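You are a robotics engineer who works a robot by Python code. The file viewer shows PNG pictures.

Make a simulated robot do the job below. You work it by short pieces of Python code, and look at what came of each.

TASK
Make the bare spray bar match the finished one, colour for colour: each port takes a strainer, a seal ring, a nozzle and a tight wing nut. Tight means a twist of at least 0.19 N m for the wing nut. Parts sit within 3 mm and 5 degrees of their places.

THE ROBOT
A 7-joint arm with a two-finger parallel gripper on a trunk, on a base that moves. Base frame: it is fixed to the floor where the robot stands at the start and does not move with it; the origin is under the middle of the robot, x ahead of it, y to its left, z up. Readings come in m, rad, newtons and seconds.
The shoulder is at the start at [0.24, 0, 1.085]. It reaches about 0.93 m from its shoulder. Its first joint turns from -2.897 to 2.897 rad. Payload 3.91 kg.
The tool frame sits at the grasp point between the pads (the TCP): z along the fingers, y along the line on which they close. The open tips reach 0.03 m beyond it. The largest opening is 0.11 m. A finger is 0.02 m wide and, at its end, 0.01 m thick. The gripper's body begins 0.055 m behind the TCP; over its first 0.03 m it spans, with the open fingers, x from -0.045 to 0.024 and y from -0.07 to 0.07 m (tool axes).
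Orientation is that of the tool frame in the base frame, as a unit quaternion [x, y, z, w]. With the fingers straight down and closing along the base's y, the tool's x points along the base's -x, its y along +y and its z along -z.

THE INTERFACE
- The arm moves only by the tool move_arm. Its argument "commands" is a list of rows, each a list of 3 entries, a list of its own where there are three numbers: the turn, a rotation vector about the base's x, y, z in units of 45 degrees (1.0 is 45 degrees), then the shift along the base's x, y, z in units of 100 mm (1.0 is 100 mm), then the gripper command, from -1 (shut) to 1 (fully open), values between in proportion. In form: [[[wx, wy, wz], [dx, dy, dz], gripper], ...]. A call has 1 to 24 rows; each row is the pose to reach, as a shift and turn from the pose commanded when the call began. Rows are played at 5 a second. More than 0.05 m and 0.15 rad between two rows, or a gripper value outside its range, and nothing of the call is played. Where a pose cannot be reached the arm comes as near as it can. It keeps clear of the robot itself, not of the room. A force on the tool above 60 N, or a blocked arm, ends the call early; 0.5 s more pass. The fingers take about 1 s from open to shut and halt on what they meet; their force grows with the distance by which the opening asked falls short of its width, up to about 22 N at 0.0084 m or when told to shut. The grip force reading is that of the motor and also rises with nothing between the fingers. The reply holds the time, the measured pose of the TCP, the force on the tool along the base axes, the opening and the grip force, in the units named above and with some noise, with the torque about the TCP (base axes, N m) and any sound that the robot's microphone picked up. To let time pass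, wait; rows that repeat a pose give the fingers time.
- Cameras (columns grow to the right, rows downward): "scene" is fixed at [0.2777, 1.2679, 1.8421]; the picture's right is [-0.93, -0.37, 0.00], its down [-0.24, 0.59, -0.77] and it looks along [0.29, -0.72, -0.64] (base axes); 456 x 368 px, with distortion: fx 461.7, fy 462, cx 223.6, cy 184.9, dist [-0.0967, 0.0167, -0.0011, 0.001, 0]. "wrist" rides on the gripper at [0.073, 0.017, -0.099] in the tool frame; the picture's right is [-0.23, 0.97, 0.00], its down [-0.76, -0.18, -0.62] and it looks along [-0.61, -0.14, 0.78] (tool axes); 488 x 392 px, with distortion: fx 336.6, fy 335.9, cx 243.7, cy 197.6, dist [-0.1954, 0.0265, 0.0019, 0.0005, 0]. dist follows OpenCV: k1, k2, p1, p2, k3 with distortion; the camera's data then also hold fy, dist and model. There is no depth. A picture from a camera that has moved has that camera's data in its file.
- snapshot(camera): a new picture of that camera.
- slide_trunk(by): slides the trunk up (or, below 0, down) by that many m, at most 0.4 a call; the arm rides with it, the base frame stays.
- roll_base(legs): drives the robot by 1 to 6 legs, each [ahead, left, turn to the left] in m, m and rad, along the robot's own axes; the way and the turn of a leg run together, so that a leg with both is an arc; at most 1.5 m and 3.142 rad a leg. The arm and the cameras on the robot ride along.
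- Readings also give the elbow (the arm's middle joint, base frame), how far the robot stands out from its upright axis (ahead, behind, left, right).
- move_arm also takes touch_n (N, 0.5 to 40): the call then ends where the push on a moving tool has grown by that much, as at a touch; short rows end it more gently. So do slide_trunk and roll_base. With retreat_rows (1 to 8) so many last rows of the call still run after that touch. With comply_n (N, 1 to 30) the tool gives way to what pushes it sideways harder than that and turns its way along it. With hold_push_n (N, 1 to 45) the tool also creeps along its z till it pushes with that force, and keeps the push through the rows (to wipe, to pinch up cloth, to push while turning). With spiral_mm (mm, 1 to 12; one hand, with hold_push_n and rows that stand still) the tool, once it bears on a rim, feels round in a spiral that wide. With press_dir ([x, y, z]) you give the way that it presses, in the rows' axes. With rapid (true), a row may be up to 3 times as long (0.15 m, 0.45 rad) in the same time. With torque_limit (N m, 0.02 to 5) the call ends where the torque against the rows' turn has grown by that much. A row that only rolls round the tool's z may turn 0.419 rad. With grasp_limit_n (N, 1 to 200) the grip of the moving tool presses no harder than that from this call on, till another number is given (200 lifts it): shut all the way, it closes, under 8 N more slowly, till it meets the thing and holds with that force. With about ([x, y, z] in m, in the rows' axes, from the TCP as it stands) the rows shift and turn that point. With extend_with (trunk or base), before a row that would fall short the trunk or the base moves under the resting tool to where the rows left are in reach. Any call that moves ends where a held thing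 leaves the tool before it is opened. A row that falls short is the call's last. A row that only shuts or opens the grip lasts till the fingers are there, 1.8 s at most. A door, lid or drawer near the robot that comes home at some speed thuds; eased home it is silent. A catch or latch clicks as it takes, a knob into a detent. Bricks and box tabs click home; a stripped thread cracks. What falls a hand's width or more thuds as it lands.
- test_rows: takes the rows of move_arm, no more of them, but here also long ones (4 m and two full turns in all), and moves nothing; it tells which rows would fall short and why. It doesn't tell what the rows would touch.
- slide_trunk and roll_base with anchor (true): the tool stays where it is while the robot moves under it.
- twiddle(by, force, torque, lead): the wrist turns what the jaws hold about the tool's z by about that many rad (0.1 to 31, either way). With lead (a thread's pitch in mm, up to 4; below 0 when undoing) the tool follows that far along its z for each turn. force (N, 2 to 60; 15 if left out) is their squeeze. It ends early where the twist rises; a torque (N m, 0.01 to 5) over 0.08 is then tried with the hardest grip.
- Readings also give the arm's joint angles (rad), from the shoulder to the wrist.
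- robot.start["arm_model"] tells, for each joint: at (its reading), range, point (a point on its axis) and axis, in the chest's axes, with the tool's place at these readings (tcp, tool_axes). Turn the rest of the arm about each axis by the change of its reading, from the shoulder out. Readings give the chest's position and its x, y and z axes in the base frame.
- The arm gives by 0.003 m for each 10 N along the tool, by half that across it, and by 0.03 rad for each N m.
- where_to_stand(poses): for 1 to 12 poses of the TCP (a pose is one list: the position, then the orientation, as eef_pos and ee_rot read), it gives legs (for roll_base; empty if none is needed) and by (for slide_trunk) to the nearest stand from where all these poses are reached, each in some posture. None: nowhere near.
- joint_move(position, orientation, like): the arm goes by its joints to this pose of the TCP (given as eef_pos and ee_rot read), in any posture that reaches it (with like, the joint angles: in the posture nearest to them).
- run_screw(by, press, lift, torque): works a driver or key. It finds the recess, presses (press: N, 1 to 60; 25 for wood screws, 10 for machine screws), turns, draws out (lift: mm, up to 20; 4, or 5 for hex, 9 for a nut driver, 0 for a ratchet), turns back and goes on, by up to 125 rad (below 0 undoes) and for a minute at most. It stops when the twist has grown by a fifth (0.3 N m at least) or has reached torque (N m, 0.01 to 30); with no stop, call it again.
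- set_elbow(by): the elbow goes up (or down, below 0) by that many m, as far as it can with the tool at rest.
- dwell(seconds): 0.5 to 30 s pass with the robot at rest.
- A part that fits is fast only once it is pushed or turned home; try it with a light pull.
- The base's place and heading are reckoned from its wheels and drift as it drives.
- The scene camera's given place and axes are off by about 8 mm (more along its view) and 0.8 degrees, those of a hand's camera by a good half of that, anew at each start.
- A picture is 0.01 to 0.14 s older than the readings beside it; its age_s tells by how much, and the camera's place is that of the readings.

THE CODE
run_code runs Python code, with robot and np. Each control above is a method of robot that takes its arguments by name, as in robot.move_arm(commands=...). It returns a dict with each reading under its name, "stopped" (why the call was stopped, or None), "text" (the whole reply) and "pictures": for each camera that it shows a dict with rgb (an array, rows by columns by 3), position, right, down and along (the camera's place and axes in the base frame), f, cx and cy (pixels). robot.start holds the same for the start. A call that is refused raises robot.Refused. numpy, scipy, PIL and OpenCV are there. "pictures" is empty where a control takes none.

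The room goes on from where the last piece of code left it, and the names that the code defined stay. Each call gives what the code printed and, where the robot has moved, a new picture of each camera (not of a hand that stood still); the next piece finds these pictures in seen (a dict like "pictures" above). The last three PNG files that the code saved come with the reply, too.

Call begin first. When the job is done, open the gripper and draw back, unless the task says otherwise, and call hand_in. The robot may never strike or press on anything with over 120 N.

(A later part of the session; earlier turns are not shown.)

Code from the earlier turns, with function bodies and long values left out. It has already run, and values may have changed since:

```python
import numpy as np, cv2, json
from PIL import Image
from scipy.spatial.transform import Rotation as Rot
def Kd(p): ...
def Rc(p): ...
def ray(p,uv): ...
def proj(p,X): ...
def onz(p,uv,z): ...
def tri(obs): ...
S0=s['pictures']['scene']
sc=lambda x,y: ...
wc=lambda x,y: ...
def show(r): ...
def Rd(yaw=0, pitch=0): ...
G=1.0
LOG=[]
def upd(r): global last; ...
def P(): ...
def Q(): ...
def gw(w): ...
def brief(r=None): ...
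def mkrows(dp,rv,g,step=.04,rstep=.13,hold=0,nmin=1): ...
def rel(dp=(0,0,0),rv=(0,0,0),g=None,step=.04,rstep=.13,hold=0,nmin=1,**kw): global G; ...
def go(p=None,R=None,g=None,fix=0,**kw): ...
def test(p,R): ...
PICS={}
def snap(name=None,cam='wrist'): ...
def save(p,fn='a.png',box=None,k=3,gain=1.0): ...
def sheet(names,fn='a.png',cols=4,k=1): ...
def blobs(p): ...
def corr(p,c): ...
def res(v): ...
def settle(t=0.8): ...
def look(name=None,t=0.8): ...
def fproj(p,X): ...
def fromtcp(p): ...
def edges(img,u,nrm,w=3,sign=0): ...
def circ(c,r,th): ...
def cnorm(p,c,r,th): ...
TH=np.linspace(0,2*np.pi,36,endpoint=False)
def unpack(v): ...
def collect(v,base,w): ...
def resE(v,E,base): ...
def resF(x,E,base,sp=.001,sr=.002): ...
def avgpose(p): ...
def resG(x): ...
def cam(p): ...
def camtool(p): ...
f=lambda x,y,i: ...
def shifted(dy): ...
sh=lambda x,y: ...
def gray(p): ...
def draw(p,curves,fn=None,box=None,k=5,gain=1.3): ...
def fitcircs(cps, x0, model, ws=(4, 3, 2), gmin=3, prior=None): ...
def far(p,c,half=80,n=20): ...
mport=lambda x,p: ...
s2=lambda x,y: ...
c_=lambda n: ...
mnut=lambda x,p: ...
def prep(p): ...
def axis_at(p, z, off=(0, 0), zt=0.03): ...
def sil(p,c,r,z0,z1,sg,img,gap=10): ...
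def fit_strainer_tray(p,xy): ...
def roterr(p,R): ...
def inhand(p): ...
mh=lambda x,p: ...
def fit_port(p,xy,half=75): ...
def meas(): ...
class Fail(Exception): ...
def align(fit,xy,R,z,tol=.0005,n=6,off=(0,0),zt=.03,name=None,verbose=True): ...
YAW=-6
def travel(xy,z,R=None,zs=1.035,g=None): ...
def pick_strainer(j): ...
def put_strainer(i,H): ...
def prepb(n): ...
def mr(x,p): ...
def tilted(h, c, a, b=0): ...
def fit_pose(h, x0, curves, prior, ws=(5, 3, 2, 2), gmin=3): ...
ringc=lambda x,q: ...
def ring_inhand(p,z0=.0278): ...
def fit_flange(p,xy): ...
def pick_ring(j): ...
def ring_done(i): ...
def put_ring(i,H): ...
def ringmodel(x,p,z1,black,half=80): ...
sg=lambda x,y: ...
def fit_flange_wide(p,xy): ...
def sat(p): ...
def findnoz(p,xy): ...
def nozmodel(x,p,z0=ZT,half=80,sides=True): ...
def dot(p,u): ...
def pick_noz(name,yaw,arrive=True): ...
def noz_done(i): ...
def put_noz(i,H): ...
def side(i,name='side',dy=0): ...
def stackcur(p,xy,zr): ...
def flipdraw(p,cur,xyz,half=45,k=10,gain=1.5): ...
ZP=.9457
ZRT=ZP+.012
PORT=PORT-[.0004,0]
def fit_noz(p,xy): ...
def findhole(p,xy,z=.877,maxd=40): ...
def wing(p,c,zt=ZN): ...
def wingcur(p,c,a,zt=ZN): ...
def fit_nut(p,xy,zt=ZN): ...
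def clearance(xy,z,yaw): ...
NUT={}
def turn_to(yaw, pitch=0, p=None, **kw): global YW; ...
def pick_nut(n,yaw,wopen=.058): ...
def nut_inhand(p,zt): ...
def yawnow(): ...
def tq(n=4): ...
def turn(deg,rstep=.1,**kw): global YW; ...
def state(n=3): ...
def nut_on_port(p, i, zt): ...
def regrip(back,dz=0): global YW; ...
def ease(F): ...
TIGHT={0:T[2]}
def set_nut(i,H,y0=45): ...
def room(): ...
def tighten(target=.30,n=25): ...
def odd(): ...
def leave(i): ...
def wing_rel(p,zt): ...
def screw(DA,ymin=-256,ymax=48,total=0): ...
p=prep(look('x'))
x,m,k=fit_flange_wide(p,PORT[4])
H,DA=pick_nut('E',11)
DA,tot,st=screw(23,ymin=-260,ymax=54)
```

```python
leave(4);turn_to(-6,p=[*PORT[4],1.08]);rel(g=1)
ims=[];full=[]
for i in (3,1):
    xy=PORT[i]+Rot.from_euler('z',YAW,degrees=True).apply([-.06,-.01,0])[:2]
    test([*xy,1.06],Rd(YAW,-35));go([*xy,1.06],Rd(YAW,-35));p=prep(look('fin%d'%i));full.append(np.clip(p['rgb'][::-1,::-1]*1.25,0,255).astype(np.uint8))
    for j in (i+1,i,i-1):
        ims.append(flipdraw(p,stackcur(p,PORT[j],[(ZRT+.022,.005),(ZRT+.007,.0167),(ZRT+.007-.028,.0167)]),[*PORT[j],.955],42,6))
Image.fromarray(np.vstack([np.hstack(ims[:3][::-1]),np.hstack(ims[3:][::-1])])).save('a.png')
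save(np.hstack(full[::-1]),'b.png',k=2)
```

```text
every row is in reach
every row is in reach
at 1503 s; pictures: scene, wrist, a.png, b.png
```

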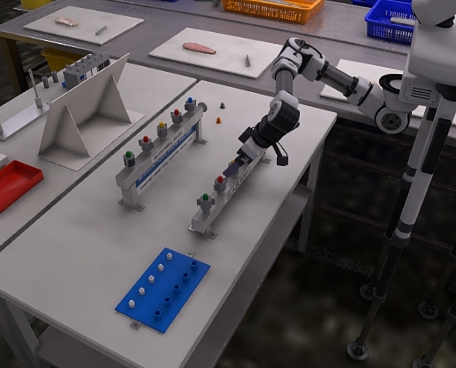

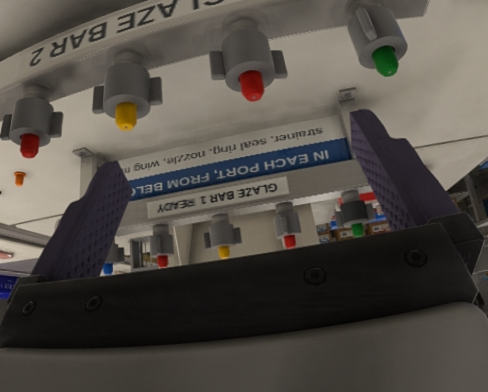

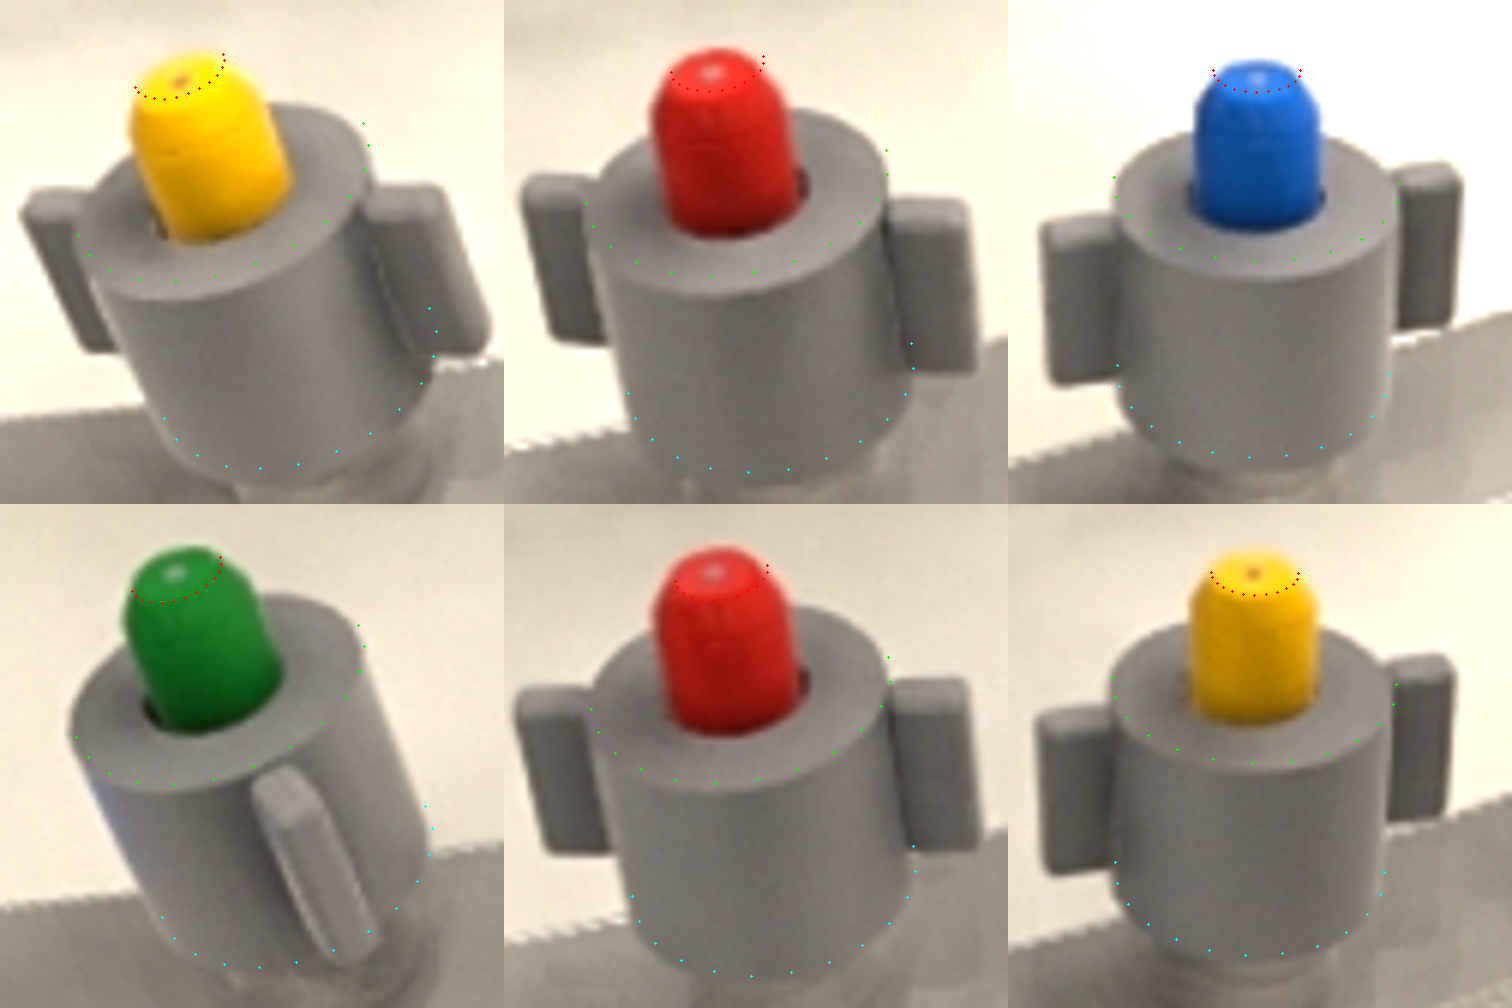

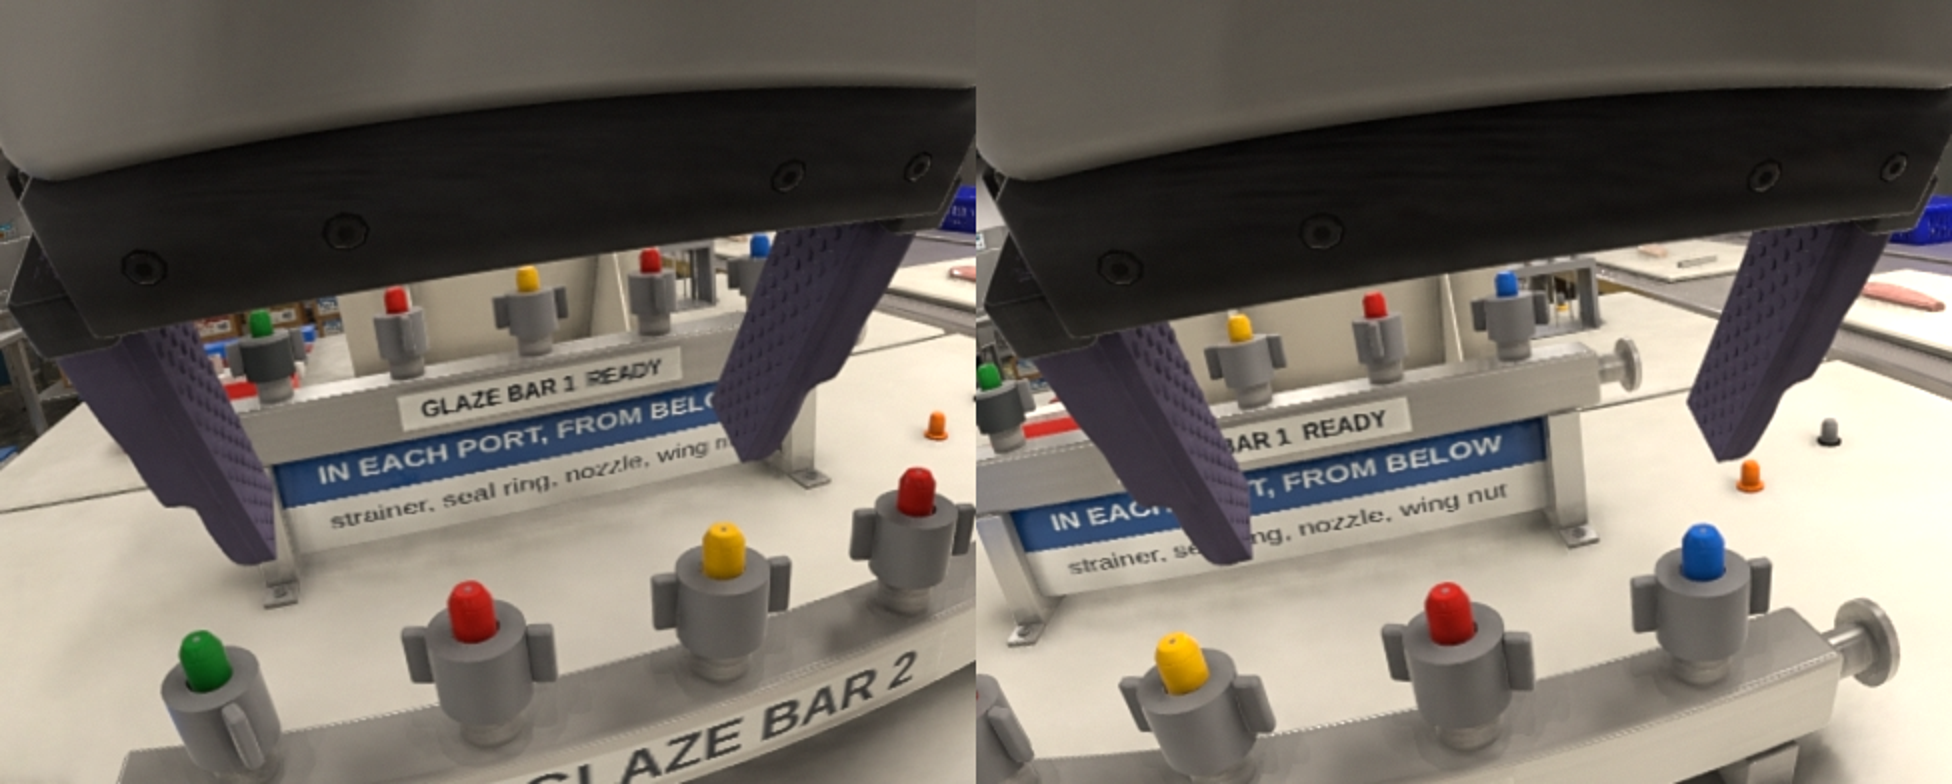

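```python
settle(.5);brief()
rel([-.02,0,.08],g=1);settle(.5)
test([.50,.28,1.20],Rd(-6));go([.50,.28,1.20],Rd(-6));settle(1.5);brief()
S9=snap('S9','scene')
Image.fromarray(np.hstack([draw(S0,[],None,(90,70,340,350),4,1.2),draw(S9,[],None,(90,70,340,350),4,1.2)])).save('a.png')
print([t for t in odd() if not t.startswith('out of')],TIGHT)
print('largest force read',max(np.linalg.norm(l['contact_force']) for l in LOG))
```

```text
t 1503.5 p [0.6216, 0.2745, 1.0611] ypr [ -6.3 -34.7   0. ] F [-0.1, 0.6, -0.5] T [-0.01, -0.02, 0.0] w 0.1101 0.1 stop None q [0.037, 1.981, -1.492, 1.869, -1.723, 1.737, -1.236]
    mean force: [0.03, -0.15, 0.26]
every row is in reach
t 1507.9 p [0.5, 0.2786, 1.2008] ypr [-5.8  0.   0. ] F [-0.1, 0.7, -0.4] T [0.0, -0.02, -0.01] w 0.1101 0.0 stop None q [-0.054, 2.002, -1.119, 1.592, -1.091, 1.969, -1.197]
    mean force: [-0.08, -0.32, -0.18]
[] {0: np.float64(0.29625), 1: np.float64(0.32999999999999996), 2: np.float64(0.31875), 3: np.float64(0.28750000000000003), 4: np.float64(0.3087500000000001)}
largest force read 8.95041898460625
at 1508 s; pictures: scene, wrist, a.png
```

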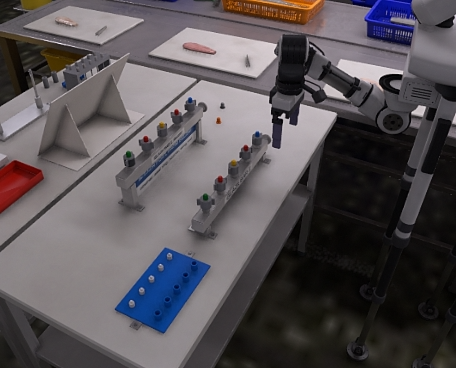

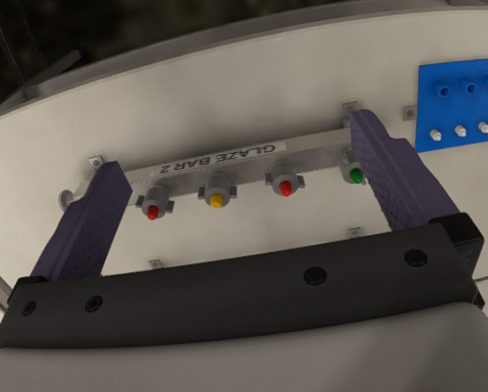

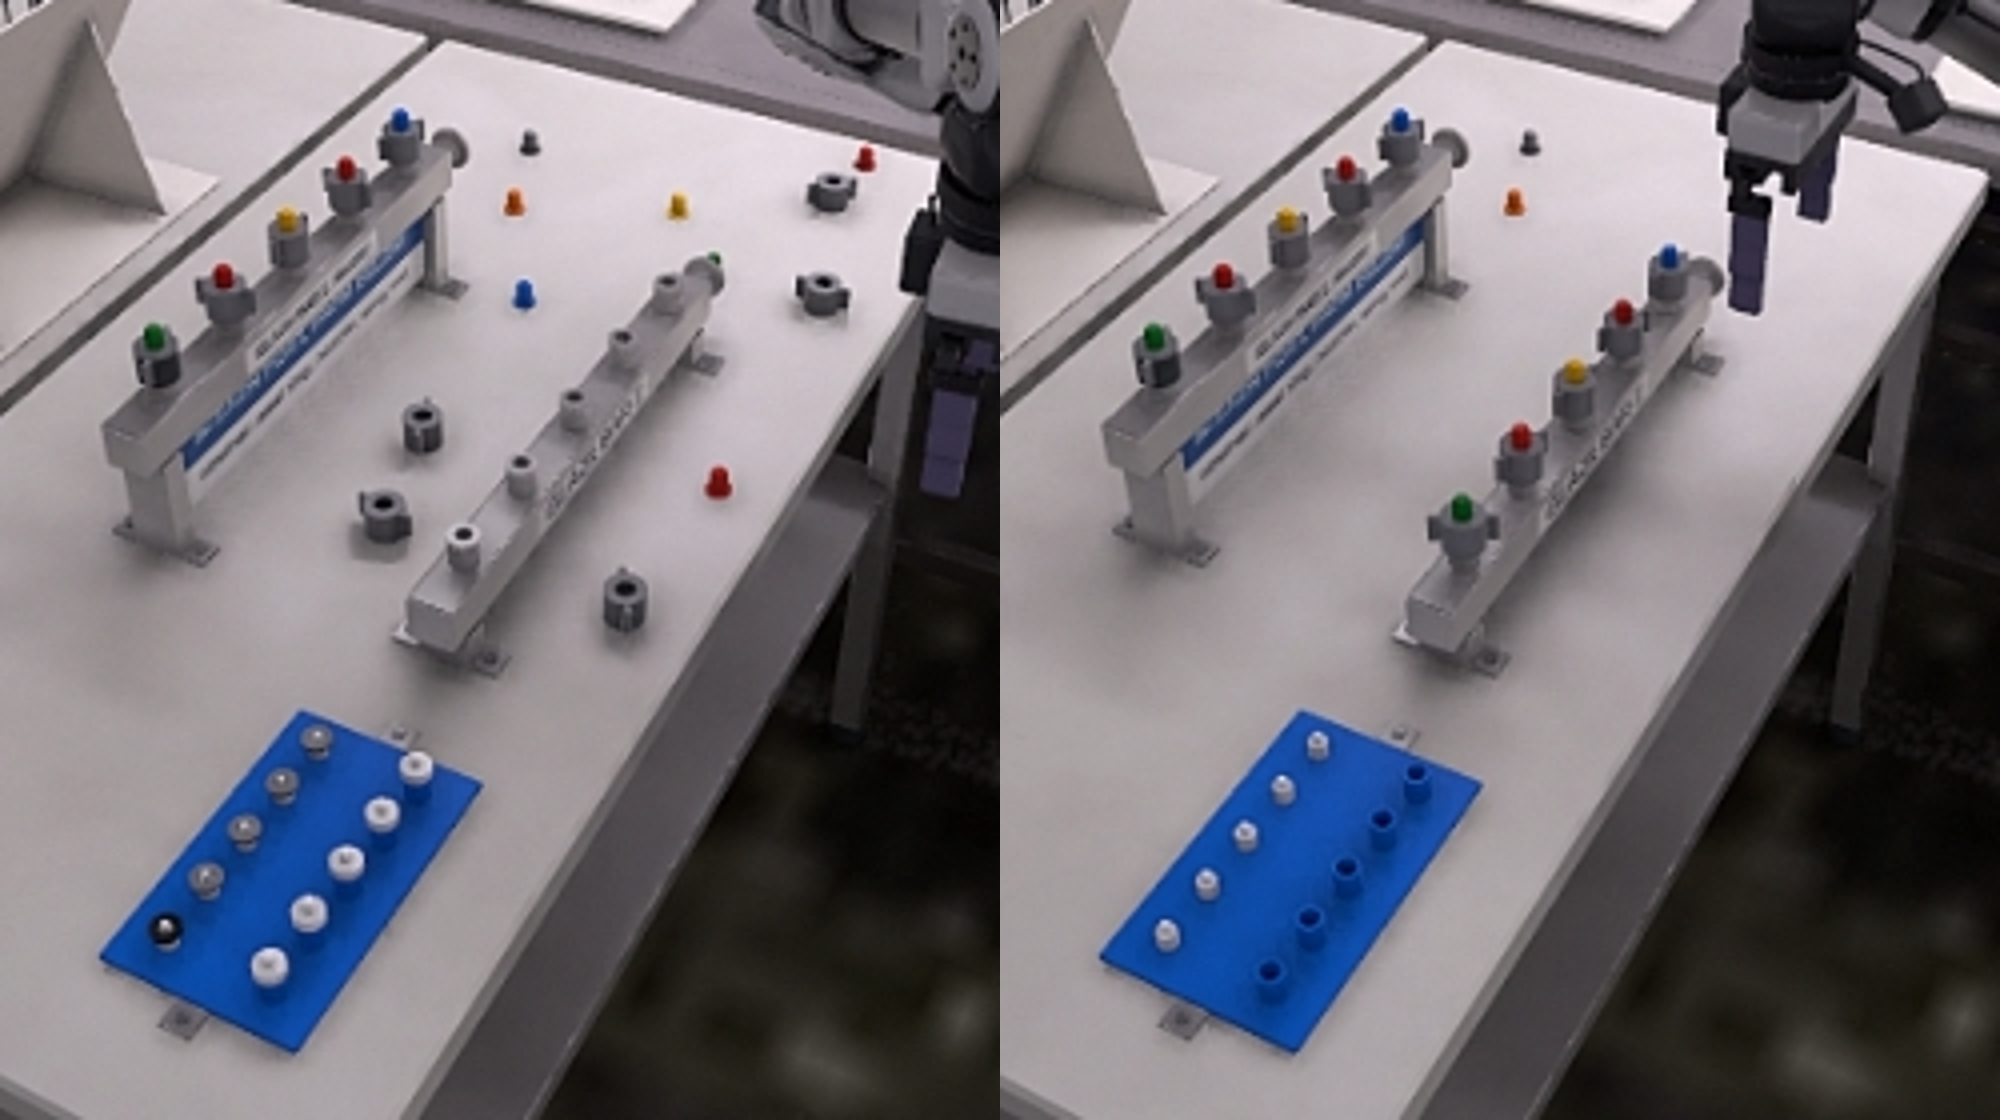

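Request:
hand_in()

```text
Handed in.
```

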